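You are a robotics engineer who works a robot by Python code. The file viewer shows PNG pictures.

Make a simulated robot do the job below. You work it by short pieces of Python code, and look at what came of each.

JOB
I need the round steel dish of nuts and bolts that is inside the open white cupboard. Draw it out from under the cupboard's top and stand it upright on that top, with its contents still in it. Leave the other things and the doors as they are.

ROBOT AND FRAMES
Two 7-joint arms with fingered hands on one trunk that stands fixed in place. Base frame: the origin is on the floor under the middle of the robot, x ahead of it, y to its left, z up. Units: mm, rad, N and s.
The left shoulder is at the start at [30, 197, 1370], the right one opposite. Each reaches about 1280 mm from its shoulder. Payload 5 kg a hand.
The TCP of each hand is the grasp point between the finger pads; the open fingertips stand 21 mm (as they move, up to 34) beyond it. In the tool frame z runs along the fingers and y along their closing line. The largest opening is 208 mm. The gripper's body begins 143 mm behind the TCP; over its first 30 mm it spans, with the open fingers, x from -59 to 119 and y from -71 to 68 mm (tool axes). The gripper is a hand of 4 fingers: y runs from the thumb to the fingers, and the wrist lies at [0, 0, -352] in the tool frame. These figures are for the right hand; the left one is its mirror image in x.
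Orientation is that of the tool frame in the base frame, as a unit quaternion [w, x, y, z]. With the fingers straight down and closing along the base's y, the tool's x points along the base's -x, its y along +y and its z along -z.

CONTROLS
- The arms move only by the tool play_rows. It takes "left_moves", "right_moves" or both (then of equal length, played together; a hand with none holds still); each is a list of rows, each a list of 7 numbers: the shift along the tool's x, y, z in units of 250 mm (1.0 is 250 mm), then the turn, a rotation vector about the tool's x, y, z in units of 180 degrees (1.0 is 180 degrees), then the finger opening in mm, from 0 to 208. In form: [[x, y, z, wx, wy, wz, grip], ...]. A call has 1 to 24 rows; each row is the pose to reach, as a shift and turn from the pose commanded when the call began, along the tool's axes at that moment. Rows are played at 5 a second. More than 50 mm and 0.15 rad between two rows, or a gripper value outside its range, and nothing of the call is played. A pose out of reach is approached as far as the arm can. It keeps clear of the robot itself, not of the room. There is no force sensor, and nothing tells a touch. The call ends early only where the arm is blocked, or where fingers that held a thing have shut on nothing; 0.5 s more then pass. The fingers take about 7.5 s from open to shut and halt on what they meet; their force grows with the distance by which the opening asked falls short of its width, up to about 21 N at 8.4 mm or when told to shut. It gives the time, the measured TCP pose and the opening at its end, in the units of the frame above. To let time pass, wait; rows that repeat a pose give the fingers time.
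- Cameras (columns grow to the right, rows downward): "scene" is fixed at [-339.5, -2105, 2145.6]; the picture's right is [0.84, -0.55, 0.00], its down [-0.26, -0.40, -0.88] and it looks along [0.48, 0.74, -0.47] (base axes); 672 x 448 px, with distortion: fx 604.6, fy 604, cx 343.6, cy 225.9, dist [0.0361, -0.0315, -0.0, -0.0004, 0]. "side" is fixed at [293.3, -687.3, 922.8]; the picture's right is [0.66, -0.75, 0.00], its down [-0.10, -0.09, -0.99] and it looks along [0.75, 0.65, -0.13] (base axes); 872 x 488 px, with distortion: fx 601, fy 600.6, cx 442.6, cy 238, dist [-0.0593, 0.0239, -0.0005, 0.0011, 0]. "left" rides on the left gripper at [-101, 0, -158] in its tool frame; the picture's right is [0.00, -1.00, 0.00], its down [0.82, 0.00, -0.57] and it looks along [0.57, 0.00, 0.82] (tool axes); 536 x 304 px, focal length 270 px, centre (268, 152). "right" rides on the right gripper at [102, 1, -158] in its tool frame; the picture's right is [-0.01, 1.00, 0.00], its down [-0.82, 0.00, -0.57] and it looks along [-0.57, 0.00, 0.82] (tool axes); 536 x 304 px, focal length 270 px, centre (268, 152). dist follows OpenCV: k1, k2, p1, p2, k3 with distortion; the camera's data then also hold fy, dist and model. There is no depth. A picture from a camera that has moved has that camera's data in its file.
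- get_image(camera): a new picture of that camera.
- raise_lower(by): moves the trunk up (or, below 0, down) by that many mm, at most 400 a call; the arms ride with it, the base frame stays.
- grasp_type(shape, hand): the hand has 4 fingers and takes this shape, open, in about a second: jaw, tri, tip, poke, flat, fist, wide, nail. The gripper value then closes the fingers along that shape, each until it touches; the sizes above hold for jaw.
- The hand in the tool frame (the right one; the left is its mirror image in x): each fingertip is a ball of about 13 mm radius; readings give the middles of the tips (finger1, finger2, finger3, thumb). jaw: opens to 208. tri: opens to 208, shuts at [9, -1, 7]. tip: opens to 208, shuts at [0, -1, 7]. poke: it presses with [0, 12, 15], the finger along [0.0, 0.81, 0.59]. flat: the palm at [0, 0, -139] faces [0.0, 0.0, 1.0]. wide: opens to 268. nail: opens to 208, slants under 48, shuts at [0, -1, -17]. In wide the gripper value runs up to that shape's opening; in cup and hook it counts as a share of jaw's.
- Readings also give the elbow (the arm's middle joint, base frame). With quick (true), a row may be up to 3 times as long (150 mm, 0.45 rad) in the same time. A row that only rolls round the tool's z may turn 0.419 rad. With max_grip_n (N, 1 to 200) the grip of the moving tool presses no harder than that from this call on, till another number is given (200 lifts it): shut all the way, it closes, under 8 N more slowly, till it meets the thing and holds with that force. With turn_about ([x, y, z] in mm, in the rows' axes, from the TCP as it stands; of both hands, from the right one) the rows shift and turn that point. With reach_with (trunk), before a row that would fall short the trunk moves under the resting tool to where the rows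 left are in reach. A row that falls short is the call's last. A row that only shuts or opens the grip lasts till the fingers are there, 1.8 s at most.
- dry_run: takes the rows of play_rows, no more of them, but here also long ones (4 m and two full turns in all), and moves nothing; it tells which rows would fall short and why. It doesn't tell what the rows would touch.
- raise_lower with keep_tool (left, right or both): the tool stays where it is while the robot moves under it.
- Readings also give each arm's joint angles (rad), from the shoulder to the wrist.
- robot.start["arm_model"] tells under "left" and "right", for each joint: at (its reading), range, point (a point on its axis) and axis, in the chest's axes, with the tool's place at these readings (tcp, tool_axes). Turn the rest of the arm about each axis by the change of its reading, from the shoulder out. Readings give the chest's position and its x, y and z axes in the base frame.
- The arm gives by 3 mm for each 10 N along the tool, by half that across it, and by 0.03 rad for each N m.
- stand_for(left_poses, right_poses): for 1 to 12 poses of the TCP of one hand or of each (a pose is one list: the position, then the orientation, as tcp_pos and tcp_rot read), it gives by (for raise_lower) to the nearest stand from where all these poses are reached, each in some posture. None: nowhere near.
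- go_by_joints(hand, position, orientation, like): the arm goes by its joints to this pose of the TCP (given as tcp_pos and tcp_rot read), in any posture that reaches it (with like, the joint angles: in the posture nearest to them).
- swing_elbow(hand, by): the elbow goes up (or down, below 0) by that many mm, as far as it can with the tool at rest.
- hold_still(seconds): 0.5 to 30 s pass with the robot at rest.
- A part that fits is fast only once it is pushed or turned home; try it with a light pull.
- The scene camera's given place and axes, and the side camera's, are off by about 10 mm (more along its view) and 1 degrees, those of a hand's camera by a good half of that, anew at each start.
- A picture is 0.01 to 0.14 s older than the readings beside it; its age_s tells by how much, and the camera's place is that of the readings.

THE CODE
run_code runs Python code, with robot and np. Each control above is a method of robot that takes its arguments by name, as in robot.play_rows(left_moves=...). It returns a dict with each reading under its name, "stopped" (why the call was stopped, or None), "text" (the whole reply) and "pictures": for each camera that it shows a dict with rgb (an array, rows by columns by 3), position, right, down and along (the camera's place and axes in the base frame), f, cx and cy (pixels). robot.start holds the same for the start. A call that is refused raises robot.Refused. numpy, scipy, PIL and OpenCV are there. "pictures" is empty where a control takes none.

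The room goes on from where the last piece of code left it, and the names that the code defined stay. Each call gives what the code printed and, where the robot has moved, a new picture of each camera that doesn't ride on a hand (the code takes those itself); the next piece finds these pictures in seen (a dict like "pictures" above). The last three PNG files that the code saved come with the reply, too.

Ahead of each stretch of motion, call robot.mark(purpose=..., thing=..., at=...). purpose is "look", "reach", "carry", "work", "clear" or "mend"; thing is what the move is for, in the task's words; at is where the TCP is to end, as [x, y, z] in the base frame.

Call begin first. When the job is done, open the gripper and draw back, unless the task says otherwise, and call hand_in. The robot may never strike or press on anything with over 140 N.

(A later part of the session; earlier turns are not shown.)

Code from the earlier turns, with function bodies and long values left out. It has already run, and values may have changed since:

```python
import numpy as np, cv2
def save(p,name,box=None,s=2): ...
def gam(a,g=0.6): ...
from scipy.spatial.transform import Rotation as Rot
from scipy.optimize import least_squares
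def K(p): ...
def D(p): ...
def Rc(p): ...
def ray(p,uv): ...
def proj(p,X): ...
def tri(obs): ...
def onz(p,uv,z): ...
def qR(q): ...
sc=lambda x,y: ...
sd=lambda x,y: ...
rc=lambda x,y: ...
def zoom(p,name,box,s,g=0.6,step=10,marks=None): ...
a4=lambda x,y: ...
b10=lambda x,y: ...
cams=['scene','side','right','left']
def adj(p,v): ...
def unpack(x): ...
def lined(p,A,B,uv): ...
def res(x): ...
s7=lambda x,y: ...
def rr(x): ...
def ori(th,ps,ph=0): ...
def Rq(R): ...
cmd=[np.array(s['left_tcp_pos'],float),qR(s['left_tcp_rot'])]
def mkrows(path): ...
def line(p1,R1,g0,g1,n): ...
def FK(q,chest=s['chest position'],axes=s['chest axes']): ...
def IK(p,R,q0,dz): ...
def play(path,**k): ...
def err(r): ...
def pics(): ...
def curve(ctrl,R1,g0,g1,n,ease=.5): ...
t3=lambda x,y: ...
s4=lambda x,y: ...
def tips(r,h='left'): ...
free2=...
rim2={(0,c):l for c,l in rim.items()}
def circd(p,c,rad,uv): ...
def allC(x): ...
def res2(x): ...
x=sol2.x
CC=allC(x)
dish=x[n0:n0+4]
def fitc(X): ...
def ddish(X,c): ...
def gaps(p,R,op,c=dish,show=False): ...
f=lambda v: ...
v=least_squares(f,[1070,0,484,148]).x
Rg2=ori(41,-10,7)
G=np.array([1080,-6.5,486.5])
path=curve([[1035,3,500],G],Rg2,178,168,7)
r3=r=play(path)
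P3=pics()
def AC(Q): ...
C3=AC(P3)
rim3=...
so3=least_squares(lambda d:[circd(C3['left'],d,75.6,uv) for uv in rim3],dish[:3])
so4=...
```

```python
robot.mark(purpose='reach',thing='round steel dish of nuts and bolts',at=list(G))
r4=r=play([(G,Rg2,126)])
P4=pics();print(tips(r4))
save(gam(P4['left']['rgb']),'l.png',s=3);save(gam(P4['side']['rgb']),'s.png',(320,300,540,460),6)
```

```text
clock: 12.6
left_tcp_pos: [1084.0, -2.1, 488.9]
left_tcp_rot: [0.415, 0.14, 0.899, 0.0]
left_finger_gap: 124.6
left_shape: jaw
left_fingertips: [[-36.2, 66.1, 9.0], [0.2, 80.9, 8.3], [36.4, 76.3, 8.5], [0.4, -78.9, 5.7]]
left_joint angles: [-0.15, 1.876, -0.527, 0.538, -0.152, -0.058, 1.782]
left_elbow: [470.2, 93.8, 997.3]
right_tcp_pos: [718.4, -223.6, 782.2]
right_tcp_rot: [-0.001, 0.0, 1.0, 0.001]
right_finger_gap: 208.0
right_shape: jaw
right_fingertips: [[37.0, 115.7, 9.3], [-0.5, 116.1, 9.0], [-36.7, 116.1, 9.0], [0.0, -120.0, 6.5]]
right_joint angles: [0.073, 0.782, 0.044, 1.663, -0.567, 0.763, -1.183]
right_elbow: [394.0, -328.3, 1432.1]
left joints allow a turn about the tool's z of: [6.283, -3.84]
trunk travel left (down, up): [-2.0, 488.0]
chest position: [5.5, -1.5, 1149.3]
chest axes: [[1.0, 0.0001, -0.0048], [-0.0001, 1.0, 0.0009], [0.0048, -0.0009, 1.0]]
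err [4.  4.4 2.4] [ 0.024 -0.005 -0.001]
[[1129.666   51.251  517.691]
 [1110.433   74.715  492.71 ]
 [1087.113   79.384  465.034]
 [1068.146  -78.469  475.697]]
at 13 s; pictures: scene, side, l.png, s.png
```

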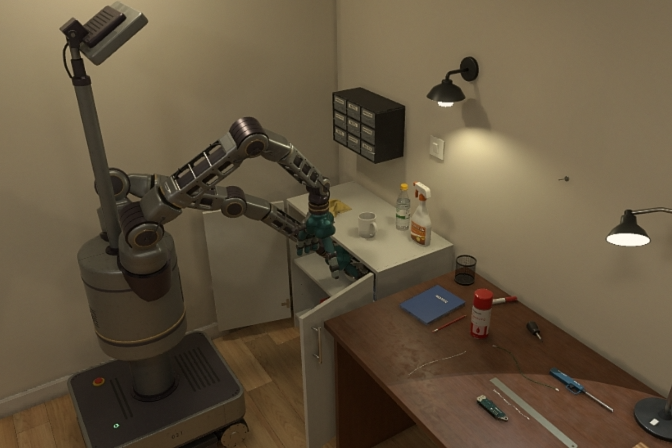

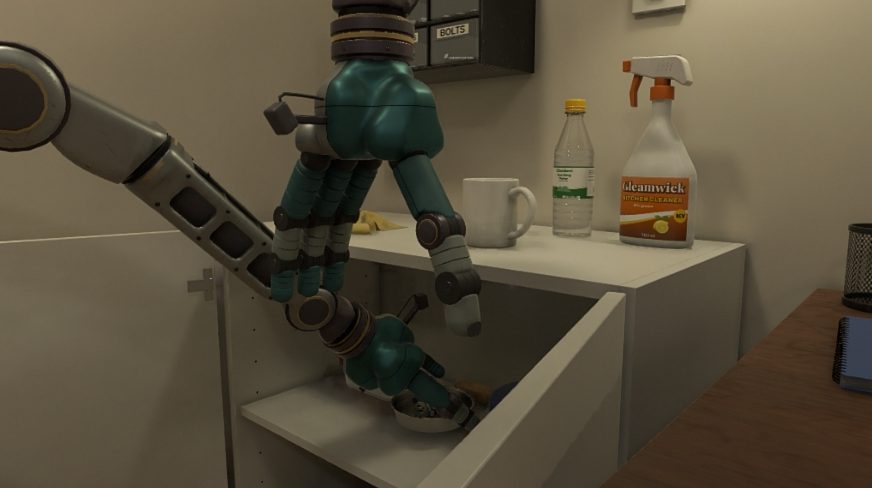

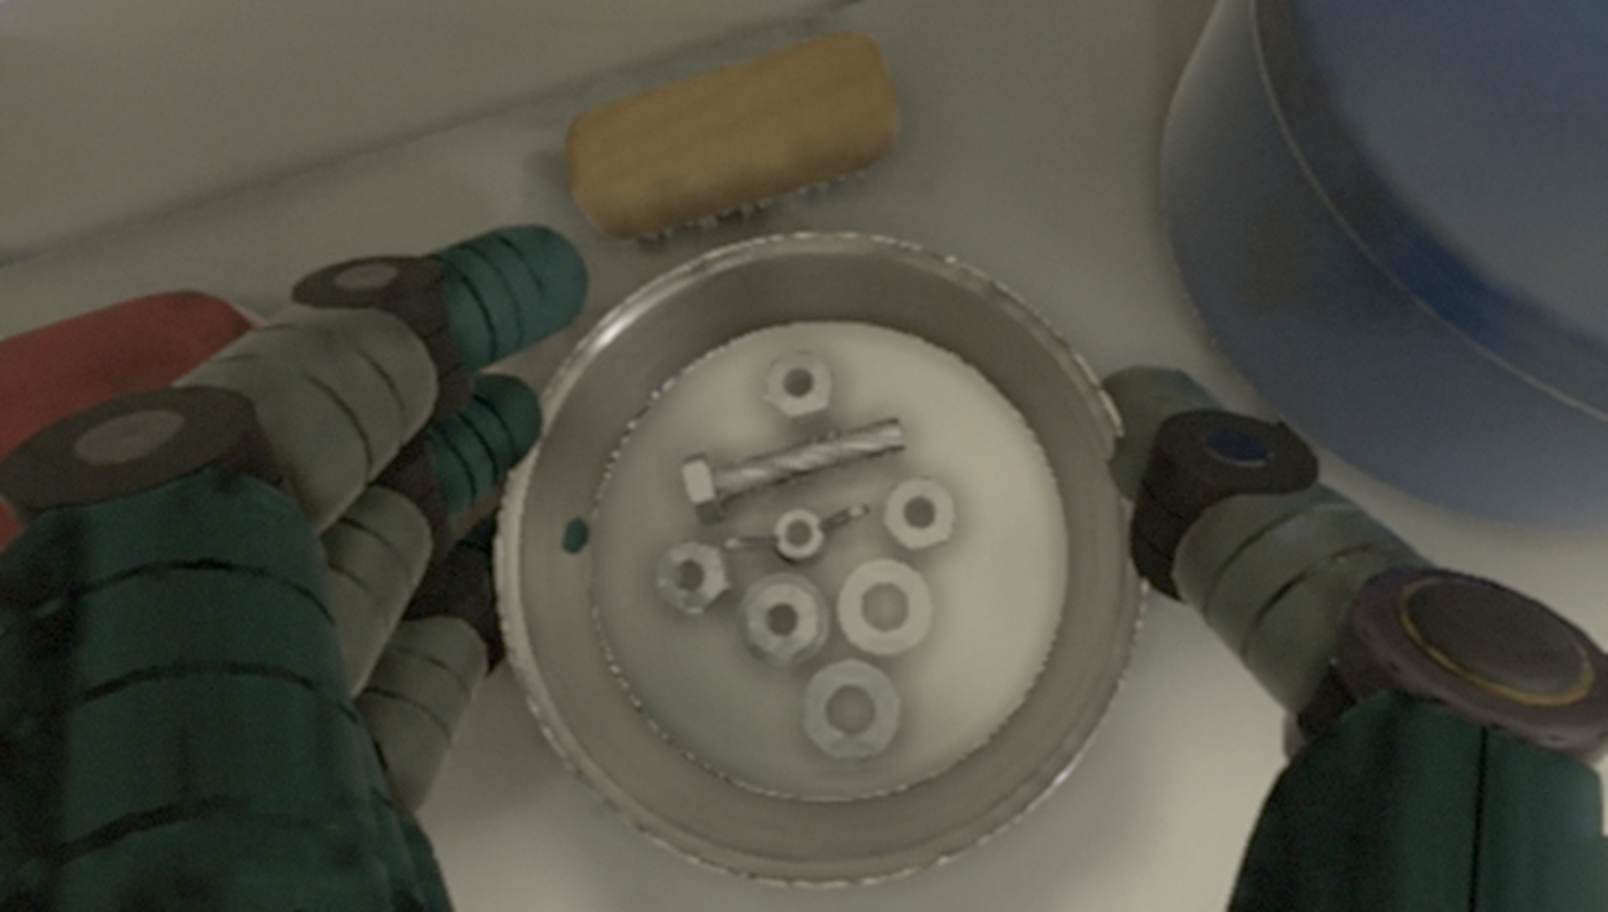

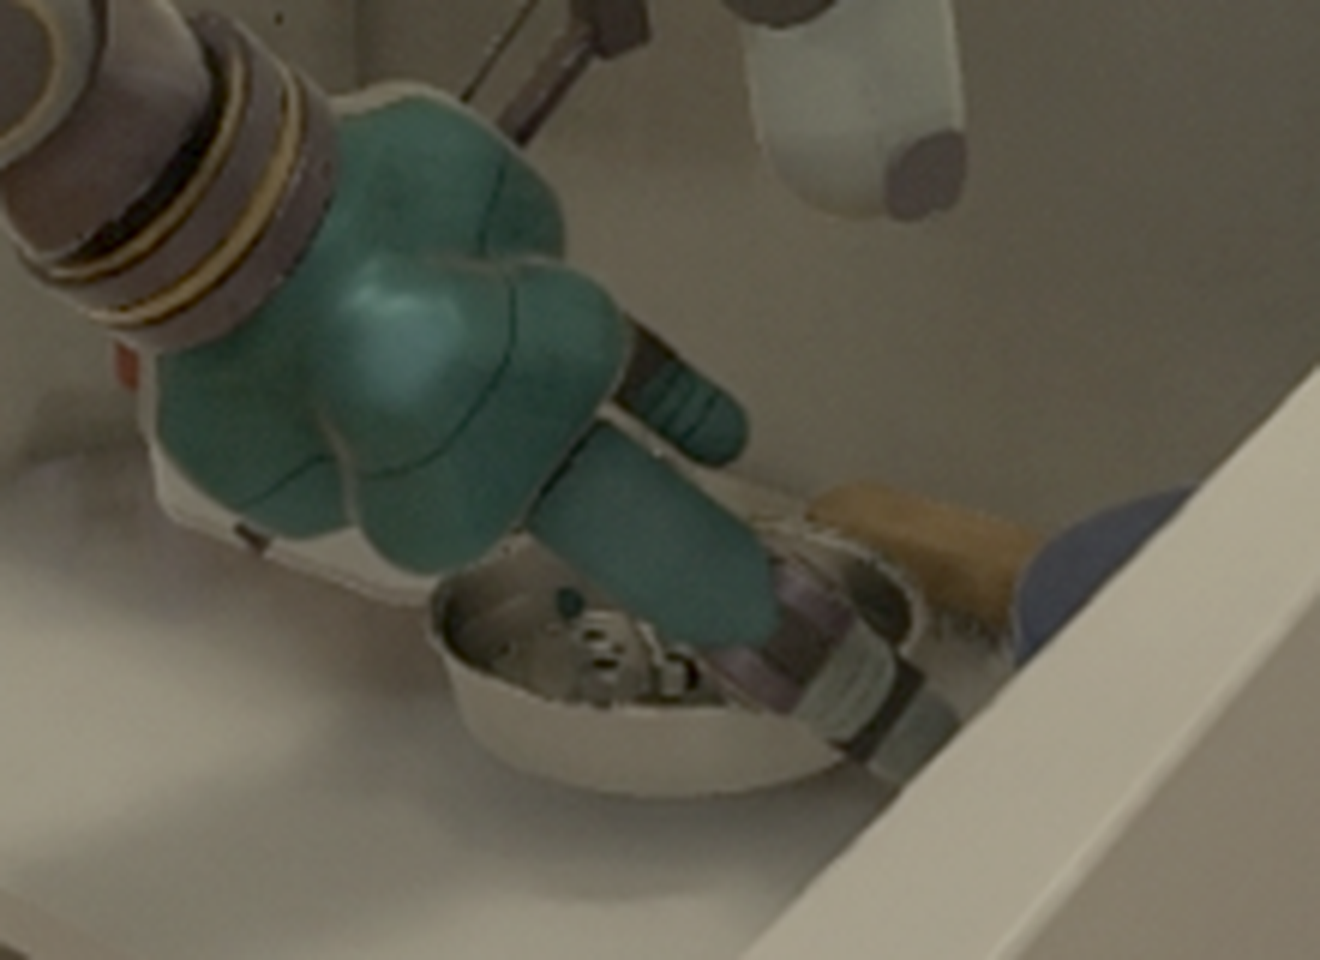

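```python
Rh=qR(r4['left_tcp_rot'])
path=curve([[1062,-1,509],[965,28,511]],Rh,118,118,9,ease=.8)
robot.mark(purpose='carry',thing='round steel dish of nuts and bolts',at=[965,28,511])
r5=r=play(path)
P5=pics();print(tips(r5))
save(gam(P5['left']['rgb']),'l.png',s=3);save(gam(P5['side']['rgb']),'s.png',(260,300,480,460),6);save(gam(P5['right']['rgb']),'r.png',(250,110,470,290),6)
```

```text
clock: 14.9
left_tcp_pos: [963.6, 27.2, 511.3]
left_tcp_rot: [0.419, 0.141, 0.897, 0.0]
left_finger_gap: 122.8
left_shape: jaw
left_fingertips: [[-37.5, 64.8, 8.8], [-0.2, 80.5, 8.0], [36.6, 74.1, 7.7], [0.0, -79.9, 5.8]]
left_joint angles: [-0.368, 1.646, -0.6, 1.283, -0.056, -0.504, 1.801]
left_elbow: [479.9, 35.5, 1131.1]
right_tcp_pos: [718.7, -223.6, 782.6]
right_tcp_rot: [-0.001, 0.0, 1.0, 0.001]
right_finger_gap: 208.0
right_shape: jaw
right_fingertips: [[37.0, 115.7, 9.3], [-0.5, 116.1, 9.0], [-36.7, 116.1, 9.0], [0.0, -120.0, 6.5]]
right_joint angles: [0.072, 0.775, 0.047, 1.663, -0.565, 0.77, -1.185]
right_elbow: [394.4, -329.9, 1430.8]
left joints allow a turn about the tool's z of: [5.934, -3.665]
trunk travel left (down, up): [-2.0, 488.0]
chest position: [6.0, -1.8, 1146.1]
chest axes: [[1.0, 0.0, -0.0052], [0.0, 1.0, 0.001], [0.0052, -0.001, 1.0]]
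err [-1.4 -0.8  0.3] [-0.    -0.009 -0.002]
[[1009.448   78.899  541.433]
 [ 990.097  103.504  515.77 ]
 [ 965.836  106.702  487.548]
 [ 947.75   -50.208  498.096]]
at 15 s; pictures: scene, side, l.png, s.png, r.png
```

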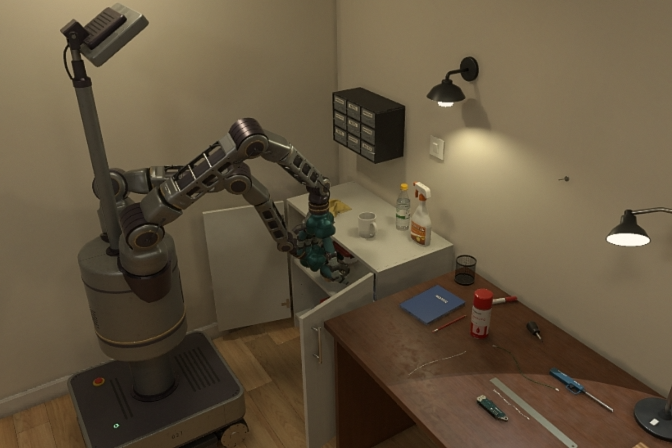

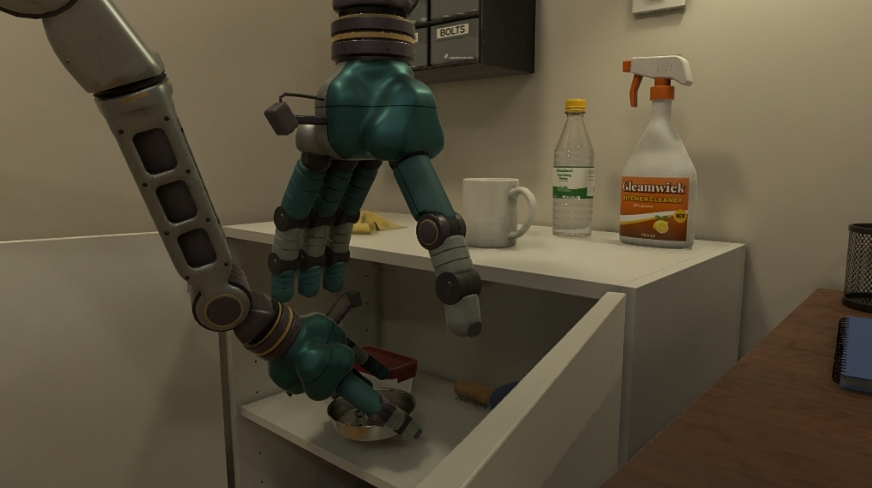

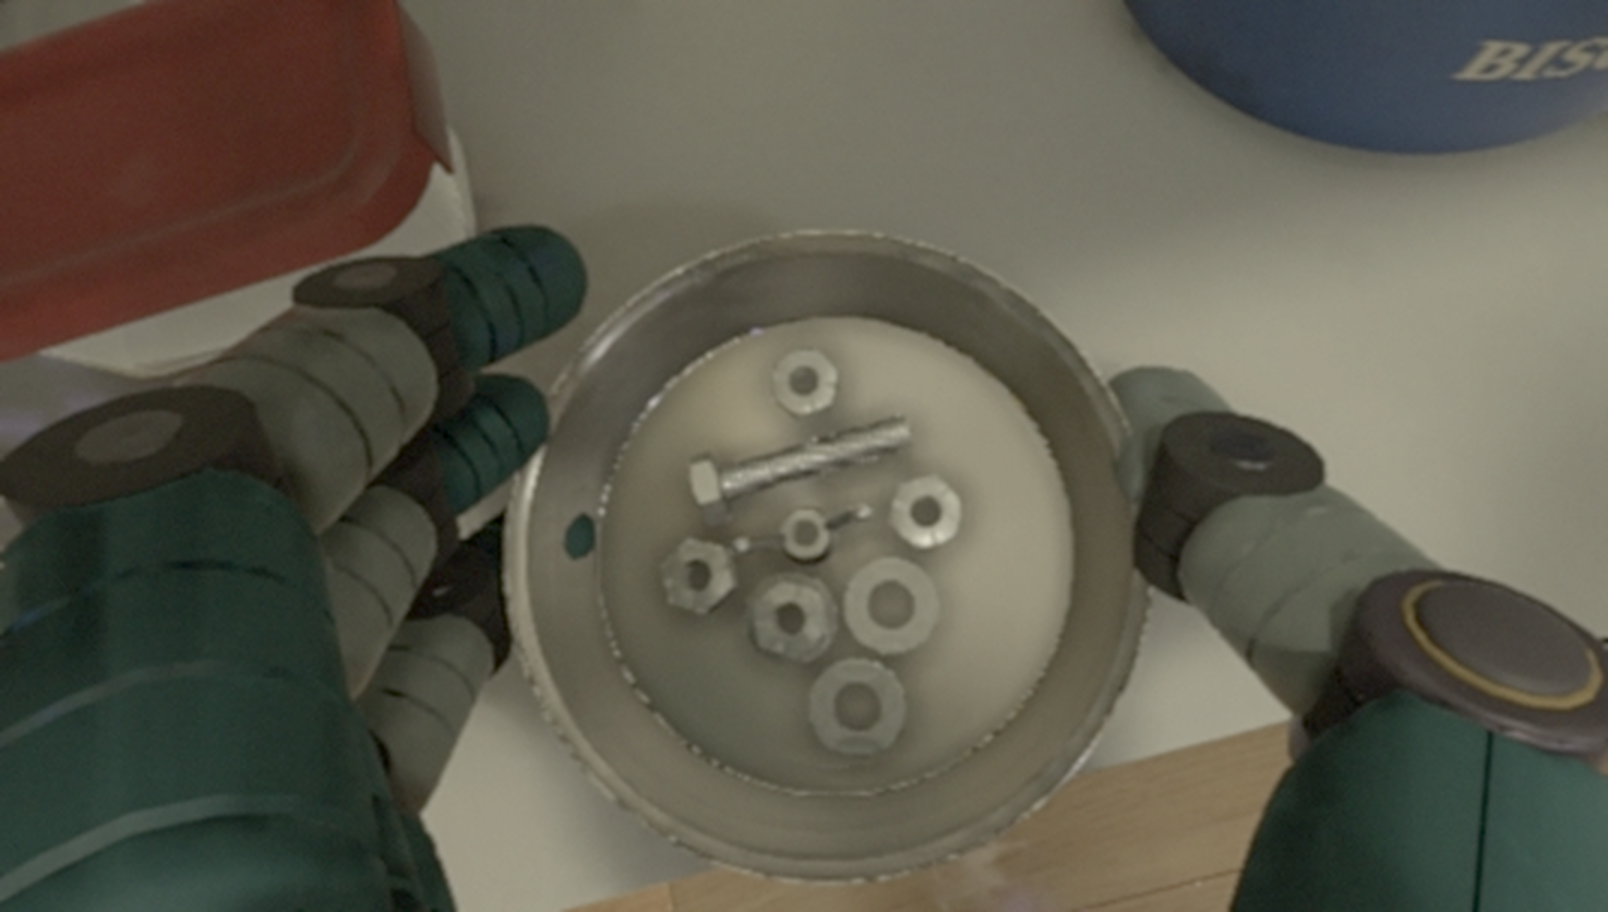

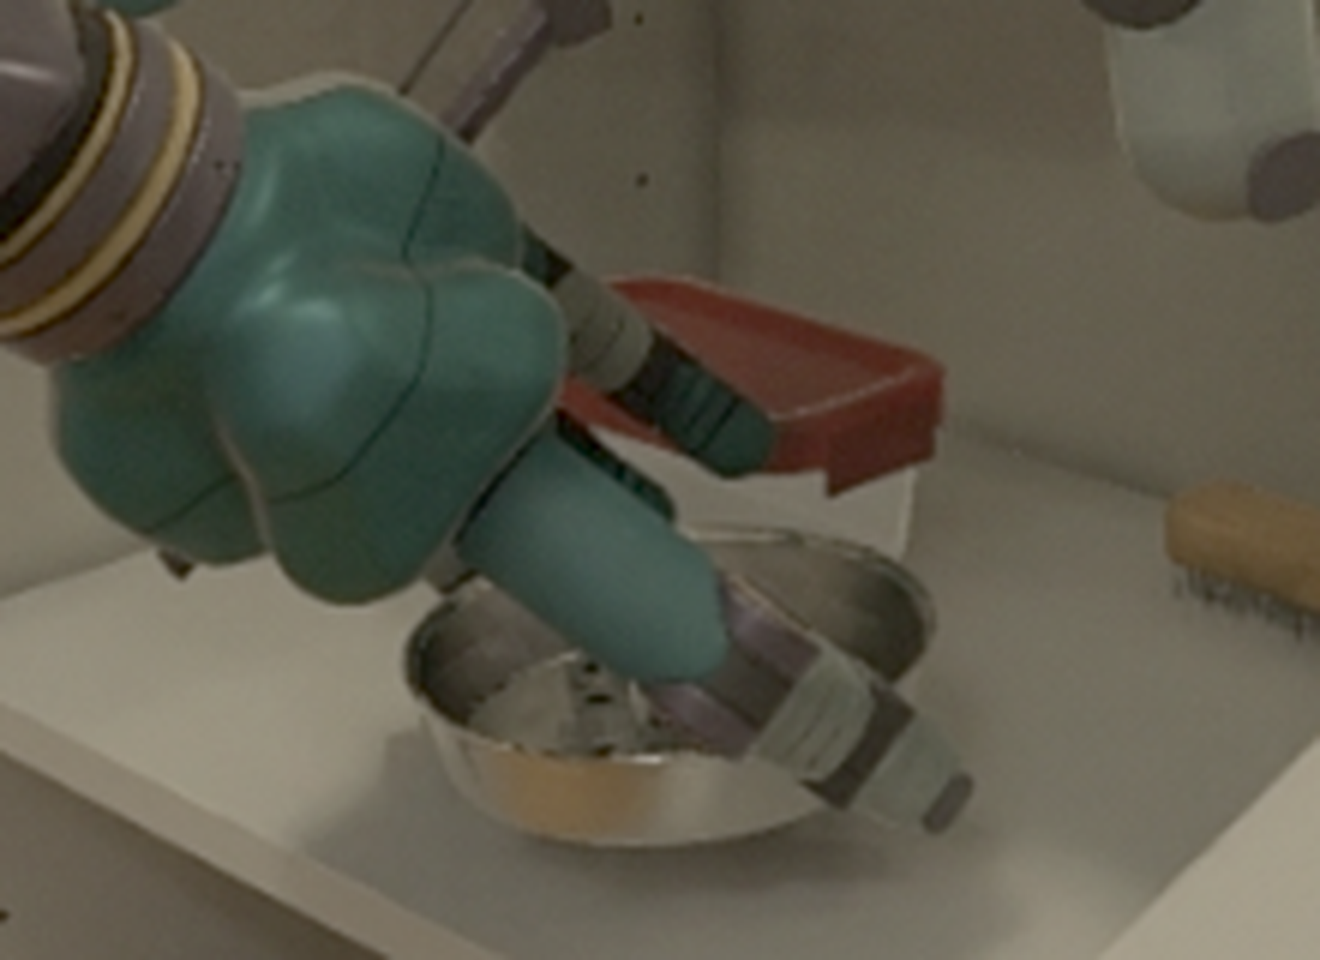

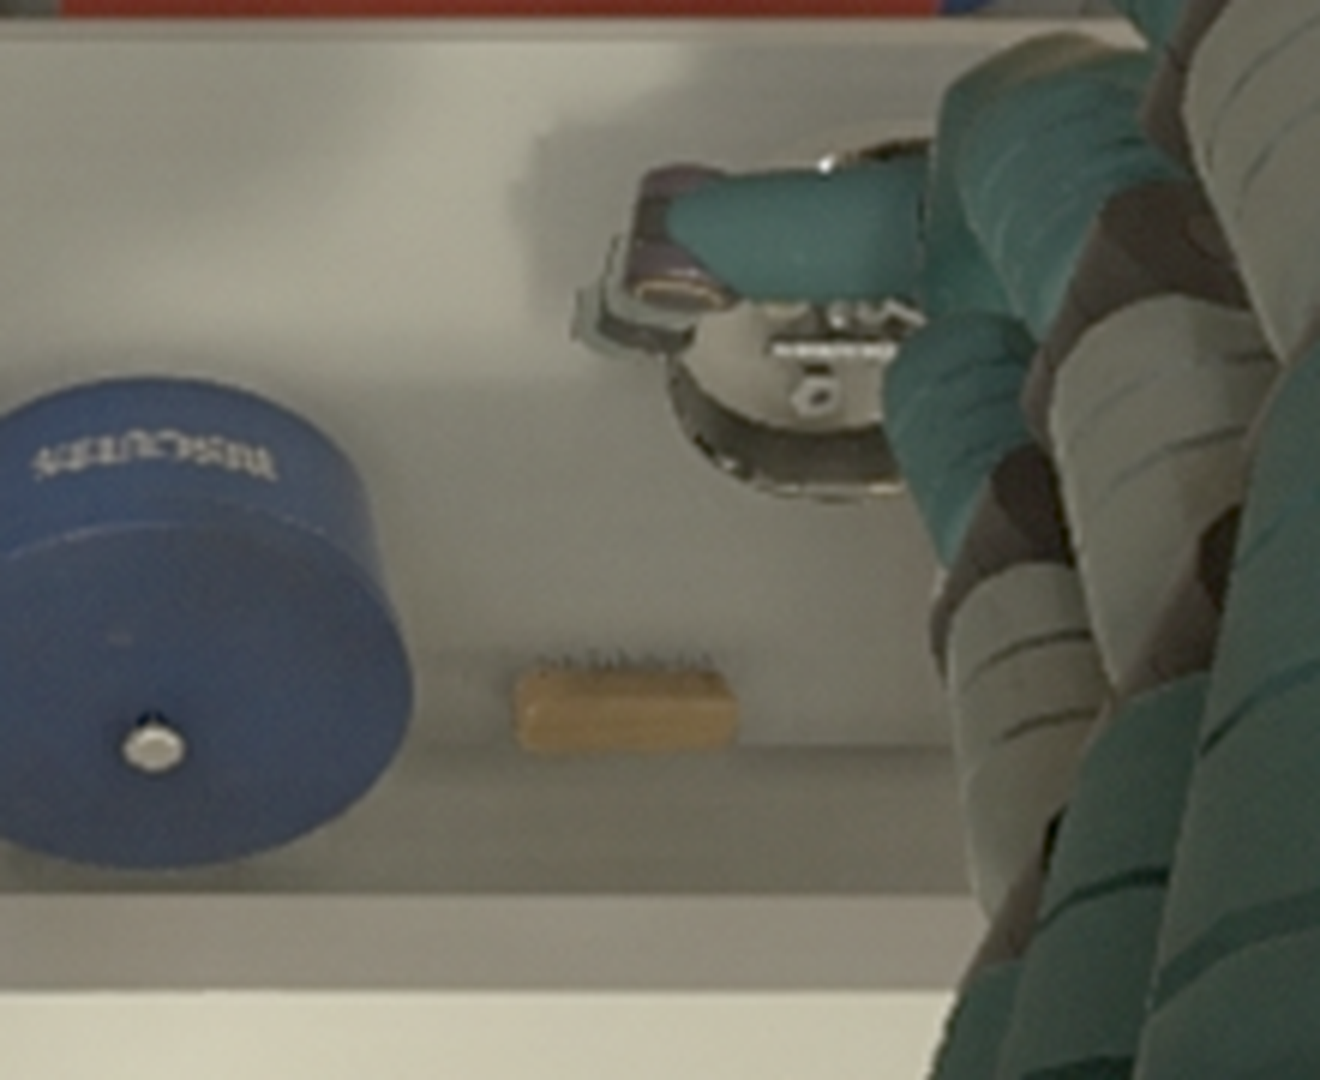

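```python
zt=x[28]
for n,a in [('cloth',(606,252)),('cloth',(690,277)),('cloth',(808,245)),('cloth',(730,200))]: print(n,onz(CC[0,'scene'],sc(*a),zt).round())
print(onz(CC[0,'side'],(408,227.3),zt+1),onz(CC[0,'side'],(371,234),zt),x[33:39])
print([onz(CC[0,'scene'],a,1083).round() for a in [(376,163),(333,138)]])
Rp=Rot.from_rotvec([0,0,np.radians(-8)]).as_matrix()@Rh
H=np.array([1105,-30,866.])
path=curve([[765,75,515],[750,80,700],[755,75,905],[990,15,895],H],Rp,118,118,24,ease=.7)
q=np.array(r5['left_joint angles']);pp=cmd[0]
for p,R,o in path:
    q,e,J=IK(p,R,q,-220);print(p.round(),round(np.linalg.norm(p-pp)),q.round(2),J[0].round());pp=p
print(robot.dry_run(left_moves=mkrows(path))['text'])
```

```text
cloth [901. 174. 799.]
cloth [943.  85. 799.]
cloth [1073.   79.  799.]
cloth [1062.  205.  799.]
[1073.625   73.119  800.077] [969.156  57.767 799.077] [ 990.147 -174.449  896.103 1162.098 -211.48  1017.289]
[array([1112.,  -65., 1083.]), array([1116.,  313., 1083.])]
[951.  31. 511.] 14 [-0.36  1.65 -0.6   1.3  -0.06 -0.51  1.8 ] [ 482.   34. 1133.]
[932.  36. 512.] 20 [-0.38  1.63 -0.6   1.37 -0.06 -0.56  1.8 ] [ 481.   30. 1142.]
[907.  42. 514.] 25 [-0.4   1.61 -0.6   1.46 -0.06 -0.62  1.8 ] [ 479.   26. 1153.]
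[878.  48. 518.] 30 [-0.41  1.59 -0.6   1.55 -0.06 -0.7   1.79] [ 477.   22. 1164.]
[846.  56. 525.] 34 [-0.43  1.57 -0.6   1.66 -0.05 -0.77  1.79] [ 475.   17. 1178.]
[811.  64. 538.] 38 [-0.45  1.54 -0.6   1.77 -0.06 -0.85  1.78] [ 472.   13. 1195.]
[778.  72. 562.] 41 [-0.48  1.49 -0.6   1.89 -0.07 -0.92  1.78] [ 467.   10. 1219.]
[758.  77. 600.] 43 [-0.51  1.42 -0.62  2.   -0.09 -0.95  1.78] [ 460.   11. 1257.]
[755.  78. 646.] 46 [-0.54  1.33 -0.64  2.08 -0.13 -0.94  1.78] [ 448.   16. 1303.]
[753.  79. 694.] 48 [-0.58  1.23 -0.66  2.14 -0.17 -0.9   1.78] [ 431.   23. 1350.]
[752.  79. 743.] 49 [-0.62  1.12 -0.69  2.19 -0.22 -0.85  1.78] [ 408.   35. 1397.]
[752.  78. 792.] 49 [-0.66  1.01 -0.72  2.23 -0.26 -0.78  1.78] [ 381.   50. 1443.]
[759.  75. 840.] 49 [-0.7   0.9  -0.74  2.24 -0.31 -0.68  1.78] [ 351.   70. 1484.]
[785.  68. 879.] 48 [-0.72  0.83 -0.74  2.18 -0.35 -0.56  1.79] [ 332.   88. 1507.]
[828.  56. 897.] 47 [-0.68  0.82 -0.7   2.07 -0.4  -0.46  1.82] [ 337.   99. 1505.]
[872.  45. 900.] 46 [-0.62  0.85 -0.64  1.94 -0.45 -0.38  1.86] [ 356.  106. 1491.]
[915.  34. 897.] 44 [-0.56  0.89 -0.58  1.81 -0.49 -0.31  1.89] [ 377.  113. 1471.]
[954.  22. 894.] 41 [-0.49  0.93 -0.51  1.69 -0.53 -0.24  1.91] [ 397.  122. 1450.]
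[990.  11. 889.] 38 [-0.43  0.97 -0.43  1.56 -0.57 -0.17  1.92] [ 417.  132. 1426.]
[1023.    0.  884.] 34 [-0.36  1.02 -0.35  1.44 -0.61 -0.1   1.91] [ 436.  142. 1401.]
[1051.  -10.  878.] 30 [-0.3   1.06 -0.27  1.33 -0.64 -0.03  1.89] [ 451.  152. 1376.]
[1074.  -18.  873.] 25 [-0.25  1.11 -0.19  1.23 -0.66  0.03  1.86] [ 465.  160. 1351.]
[1092.  -25.  869.] 20 [-0.21  1.15 -0.13  1.14 -0.67  0.09  1.83] [ 475.  165. 1329.]
[1105.  -30.  866.] 14 [-0.19  1.18 -0.08  1.07 -0.68  0.13  1.8 ] [ 481.  167. 1312.]
every row is in reach
left fingertips at the last pose, as now bent (base frame): [[1157.0, 16.0, 896.0], [1141.0, 42.0, 871.0], [1118.0, 49.0, 842.0], [1079.0, -104.0, 853.0]]
at 15 s; pictures: scene, side
```

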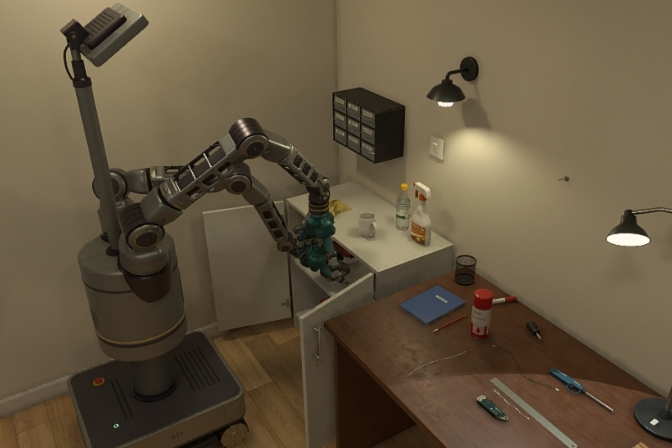

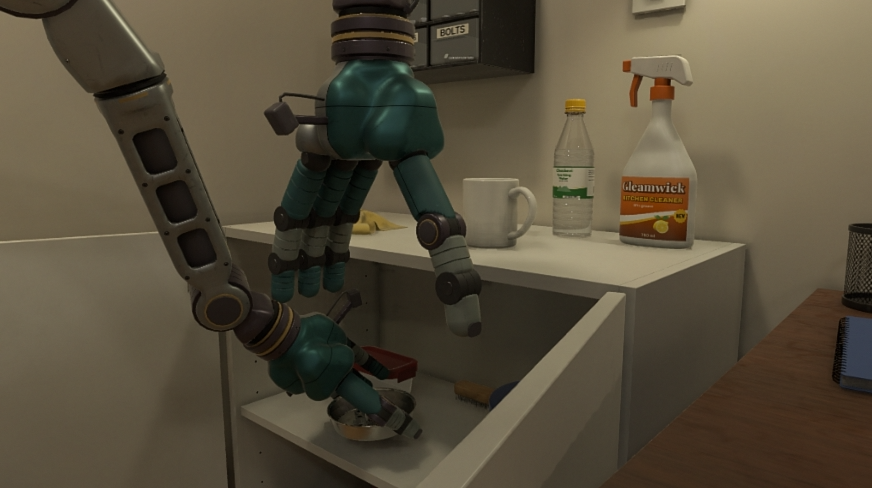

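```python
robot.mark(purpose='carry',thing='round steel dish of nuts and bolts',at=list(H))
r6=r=play(path)
P6=pics();print(tips(r6))
save(gam(P6['left']['rgb']),'l.png',s=3);save(gam(P6['side']['rgb']),'s.png',(380,110,600,270),6);save(gam(P6['scene']['rgb']),'c.png',(290,130,450,260),8)
```

```text
clock: 20.7
left_tcp_pos: [1105.6, -29.3, 863.6]
left_tcp_rot: [0.414, 0.201, 0.887, -0.029]
left_finger_gap: 122.8
left_shape: jaw
left_fingertips: [[-37.5, 64.8, 8.8], [-0.2, 80.5, 8.0], [36.6, 74.1, 7.7], [0.5, -80.5, 5.0]]
left_joint angles: [-0.202, 1.161, -0.103, 1.105, -0.73, 0.105, 1.873]
left_elbow: [477.3, 164.1, 1319.5]
right_tcp_pos: [718.5, -223.4, 782.1]
right_tcp_rot: [-0.001, 0.0, 1.0, 0.001]
right_finger_gap: 208.0
right_shape: jaw
right_fingertips: [[37.0, 115.7, 9.3], [-0.5, 116.1, 9.0], [-36.7, 116.1, 9.0], [0.0, -120.0, 6.5]]
right_joint angles: [0.075, 0.778, 0.049, 1.665, -0.569, 0.768, -1.182]
right_elbow: [395.3, -325.2, 1433.5]
left joints allow a turn about the tool's z of: [5.236, -2.793]
trunk travel left (down, up): [-2.0, 488.0]
chest position: [5.4, -1.1, 1146.9]
chest axes: [[1.0, 0.0, -0.0054], [0.0, 1.0, 0.0008], [0.0054, -0.0008, 1.0]]
err [ 0.6  0.7 -2.4] [-0.001  0.     0.002]
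[[1158.247   15.755  893.284]
 [1142.156   42.746  867.768]
 [1118.3     49.185  839.756]
 [1078.273 -104.08   850.689]]
at 21 s; pictures: scene, side, l.png, s.png, c.png
```

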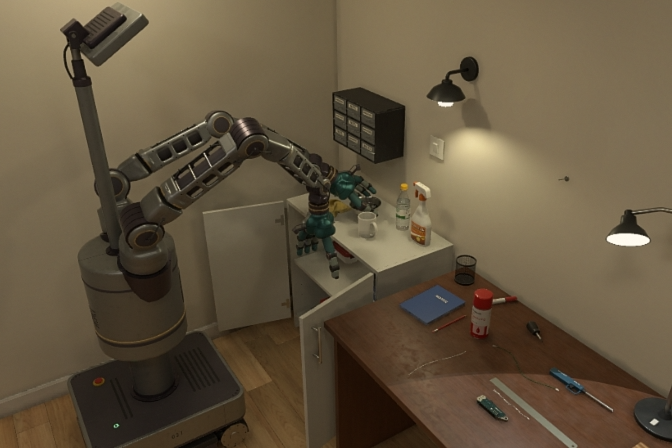

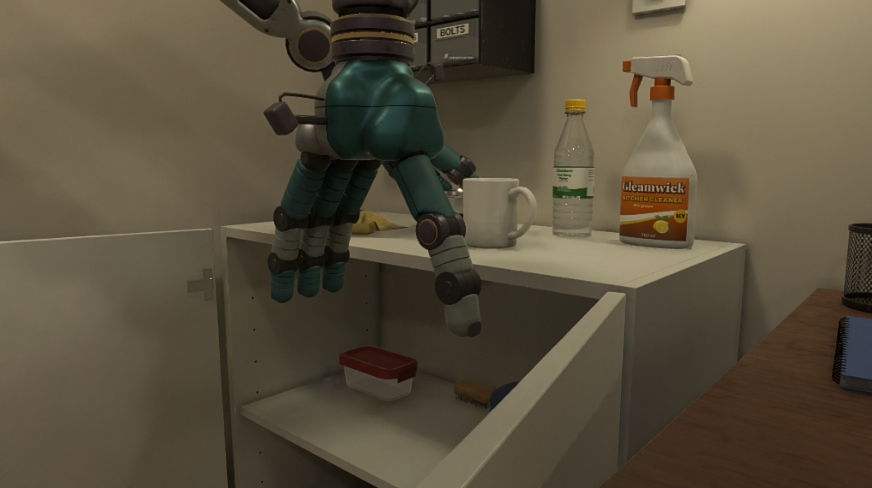

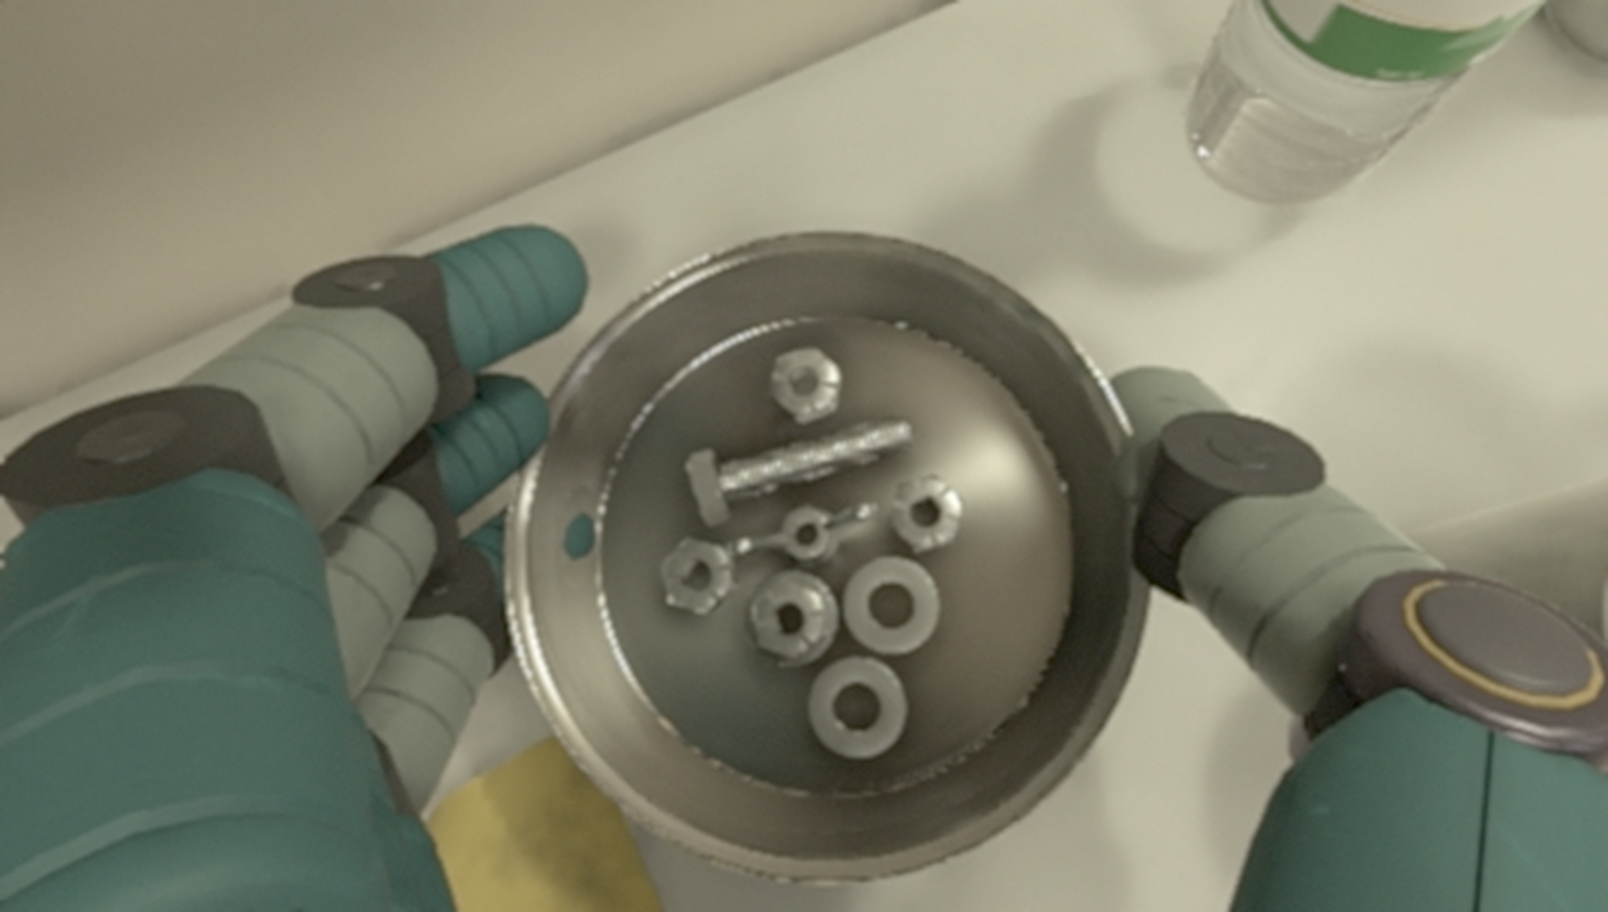

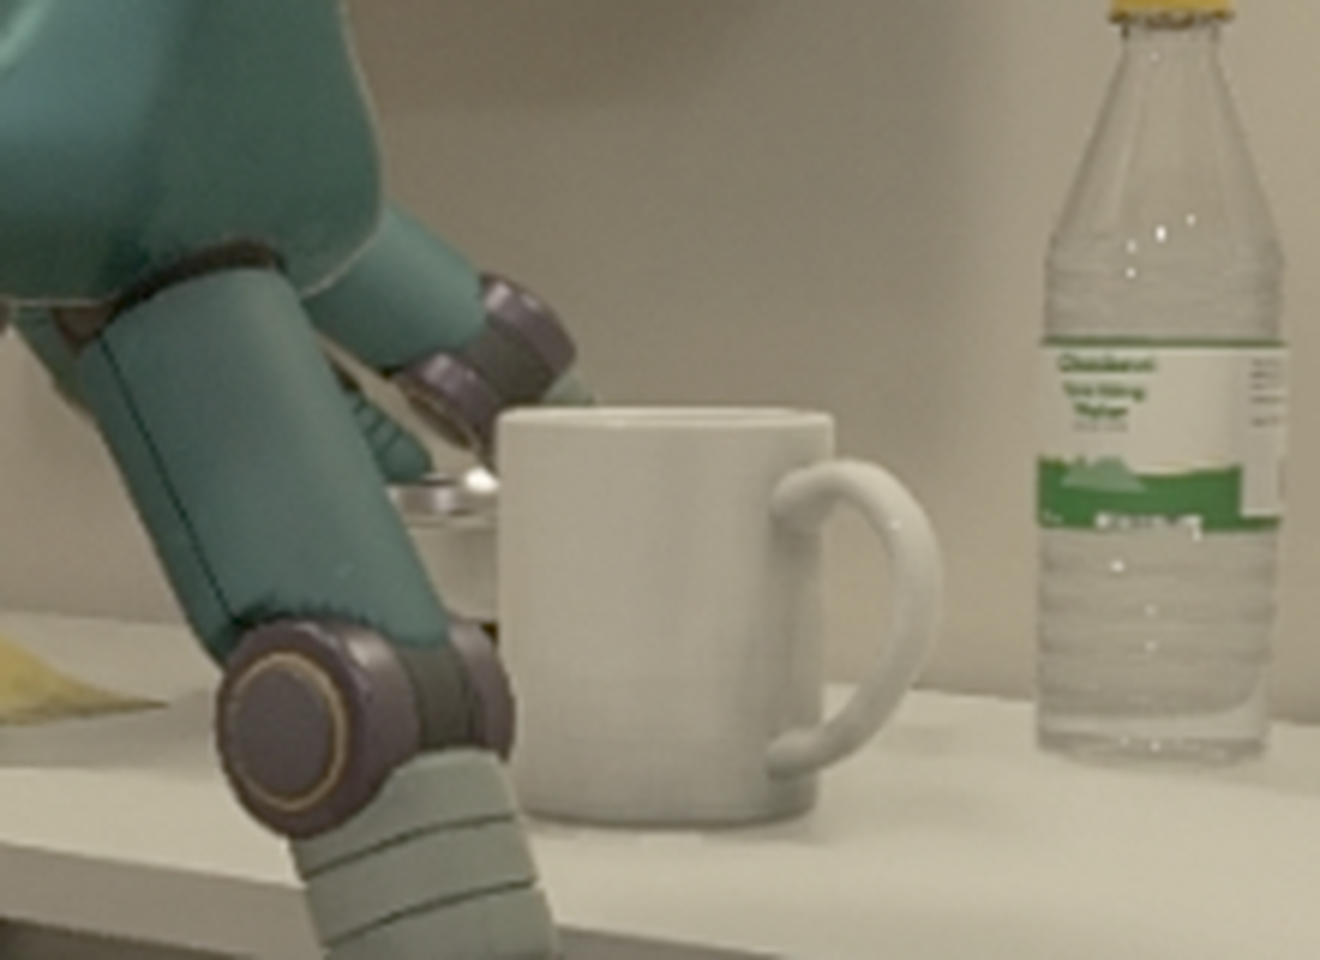

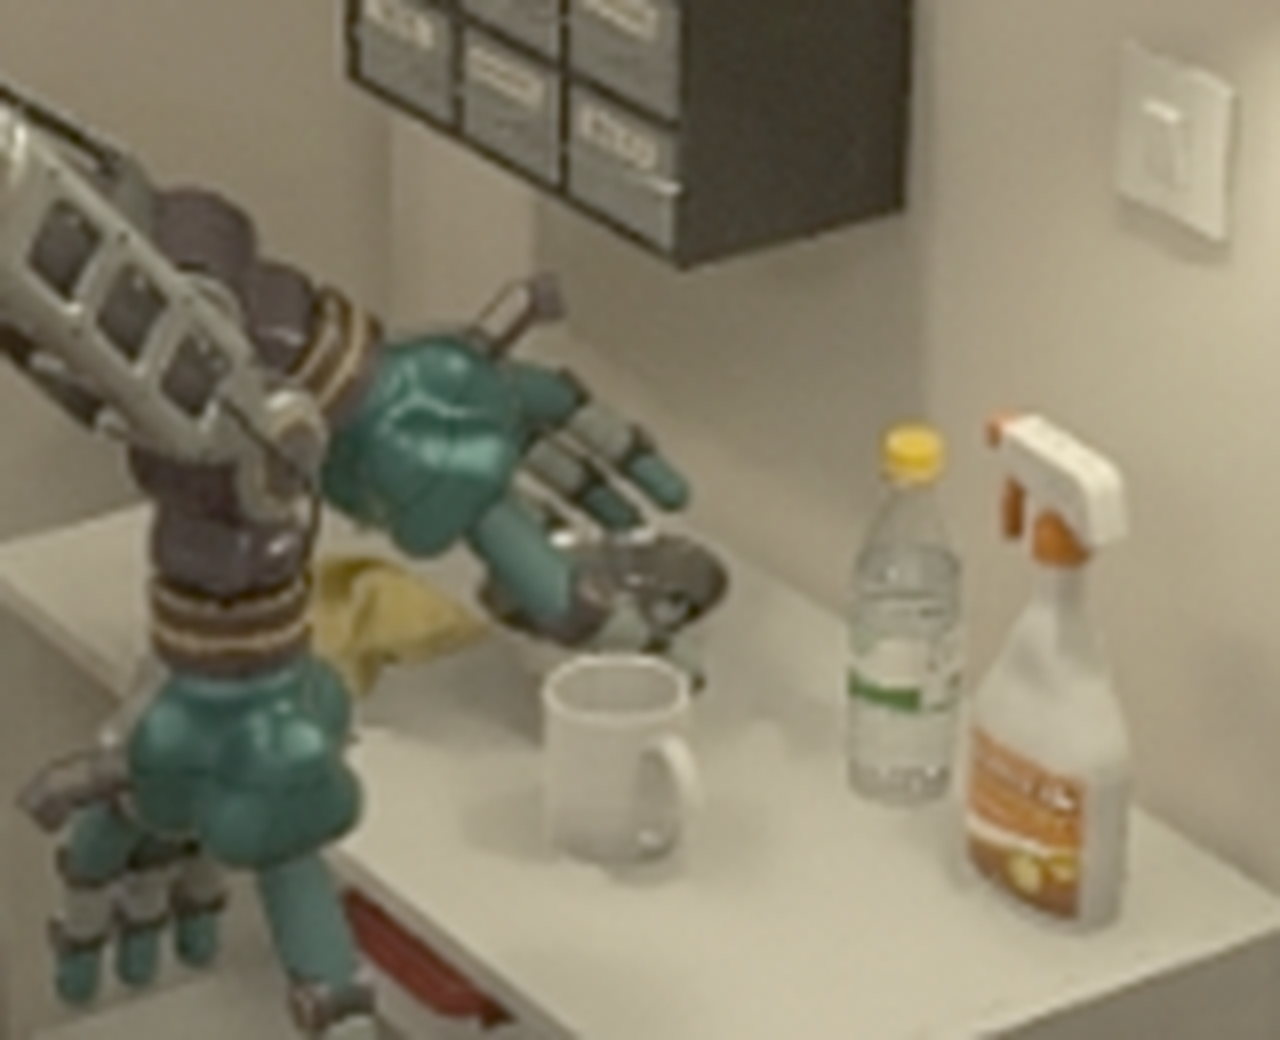

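```python
C6=AC(P6)
rim6=[t3(*a) for a in [(505,560),(560,385),(640,297),(730,250),(830,231),(940,252),(1040,312),(1110,390),(1145,620),(1100,735),(1020,825),(930,870),(830,884),(720,863),(620,803),(540,700)]]
d6=least_squares(lambda d:[circd(C6['left'],d,75.6,uv) for uv in rim6],[1085,-20,865]).x;print(d6)
for a in [(555,742),(625,820),(660,905),(440,805)]:
    X=onz(C6['left'],t3(*a),801);print(X,np.linalg.norm(X[:2]-d6[:2]))
print('back edge',[onz(C6['left'],t3(*a),799) for a in [(955,2),(400,247),(10,418)]])
print('bottle base',onz(C6['left'],t3(1280,130),799))
print((proj(C6['side'],[d6+[-57,-49,0],d6+[57,49,0],d6+[-48,-42,-29],d6+[-30,-26,-41]])-[380,110])*6)
```

```text
[1087.364  -20.289  863.275]
[1070.092   80.23   801.   ] 101.99244260221232
[1041.377   67.198  801.   ] 98.83726024585262
[1016.34    65.146  801.   ] 111.10147247219005
[1066.47   119.549  801.   ] 141.3905847017135
back edge [array([1255.825, -139.274,  799.   ]), array([1255.529,   81.794,  799.   ]), array([1255.778,  239.003,  799.   ])]
bottle base [1159.315 -211.103  799.   ]
[[436.234 523.571]
 [430.84  491.221]
 [437.448 627.917]
 [434.865 662.726]]
at 21 s; pictures: none, as the robot has not moved
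```

```python
S=np.array([1108,-31,840.])
robot.mark(purpose='carry',thing='round steel dish of nuts and bolts',at=list(S))
r7=r=play([(H+(S-H)*u,Rp,118) for u in [.25,.55,.78,.92,1]])
P7=pics();print(tips(r7))
save(gam(P7['left']['rgb']),'l.png',s=3);save(gam(P7['side']['rgb']),'s.png',(380,110,600,270),6)
```

```text
clock: 22.0
left_tcp_pos: [1109.6, -30.2, 840.5]
left_tcp_rot: [0.414, 0.201, 0.887, -0.029]
left_finger_gap: 122.8
left_shape: jaw
left_fingertips: [[-37.5, 64.8, 8.8], [-0.2, 80.5, 8.0], [36.6, 74.1, 7.7], [0.5, -80.5, 5.0]]
left_joint angles: [-0.199, 1.199, -0.117, 1.079, -0.721, 0.086, 1.871]
left_elbow: [481.8, 162.2, 1303.3]
right_tcp_pos: [718.5, -223.4, 782.2]
right_tcp_rot: [-0.001, 0.0, 1.0, 0.001]
right_finger_gap: 208.0
right_shape: jaw
right_fingertips: [[37.0, 115.7, 9.3], [-0.5, 116.1, 9.0], [-36.7, 116.1, 9.0], [0.0, -120.0, 6.5]]
right_joint angles: [0.075, 0.777, 0.049, 1.665, -0.571, 0.768, -1.182]
right_elbow: [395.3, -325.2, 1433.5]
left joints allow a turn about the tool's z of: [5.236, -2.793]
trunk travel left (down, up): [-2.0, 488.0]
chest position: [5.4, -1.1, 1146.9]
chest axes: [[1.0, 0.0, -0.0055], [0.0, 1.0, 0.0008], [0.0055, -0.0008, 1.0]]
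err [1.6 0.8 0.5] [-0.001  0.     0.002]
[[1162.247   14.855  870.184]
 [1146.156   41.846  844.668]
 [1122.3     48.285  816.656]
 [1082.273 -104.98   827.589]]
at 22 s; pictures: scene, side, l.png, s.png
```

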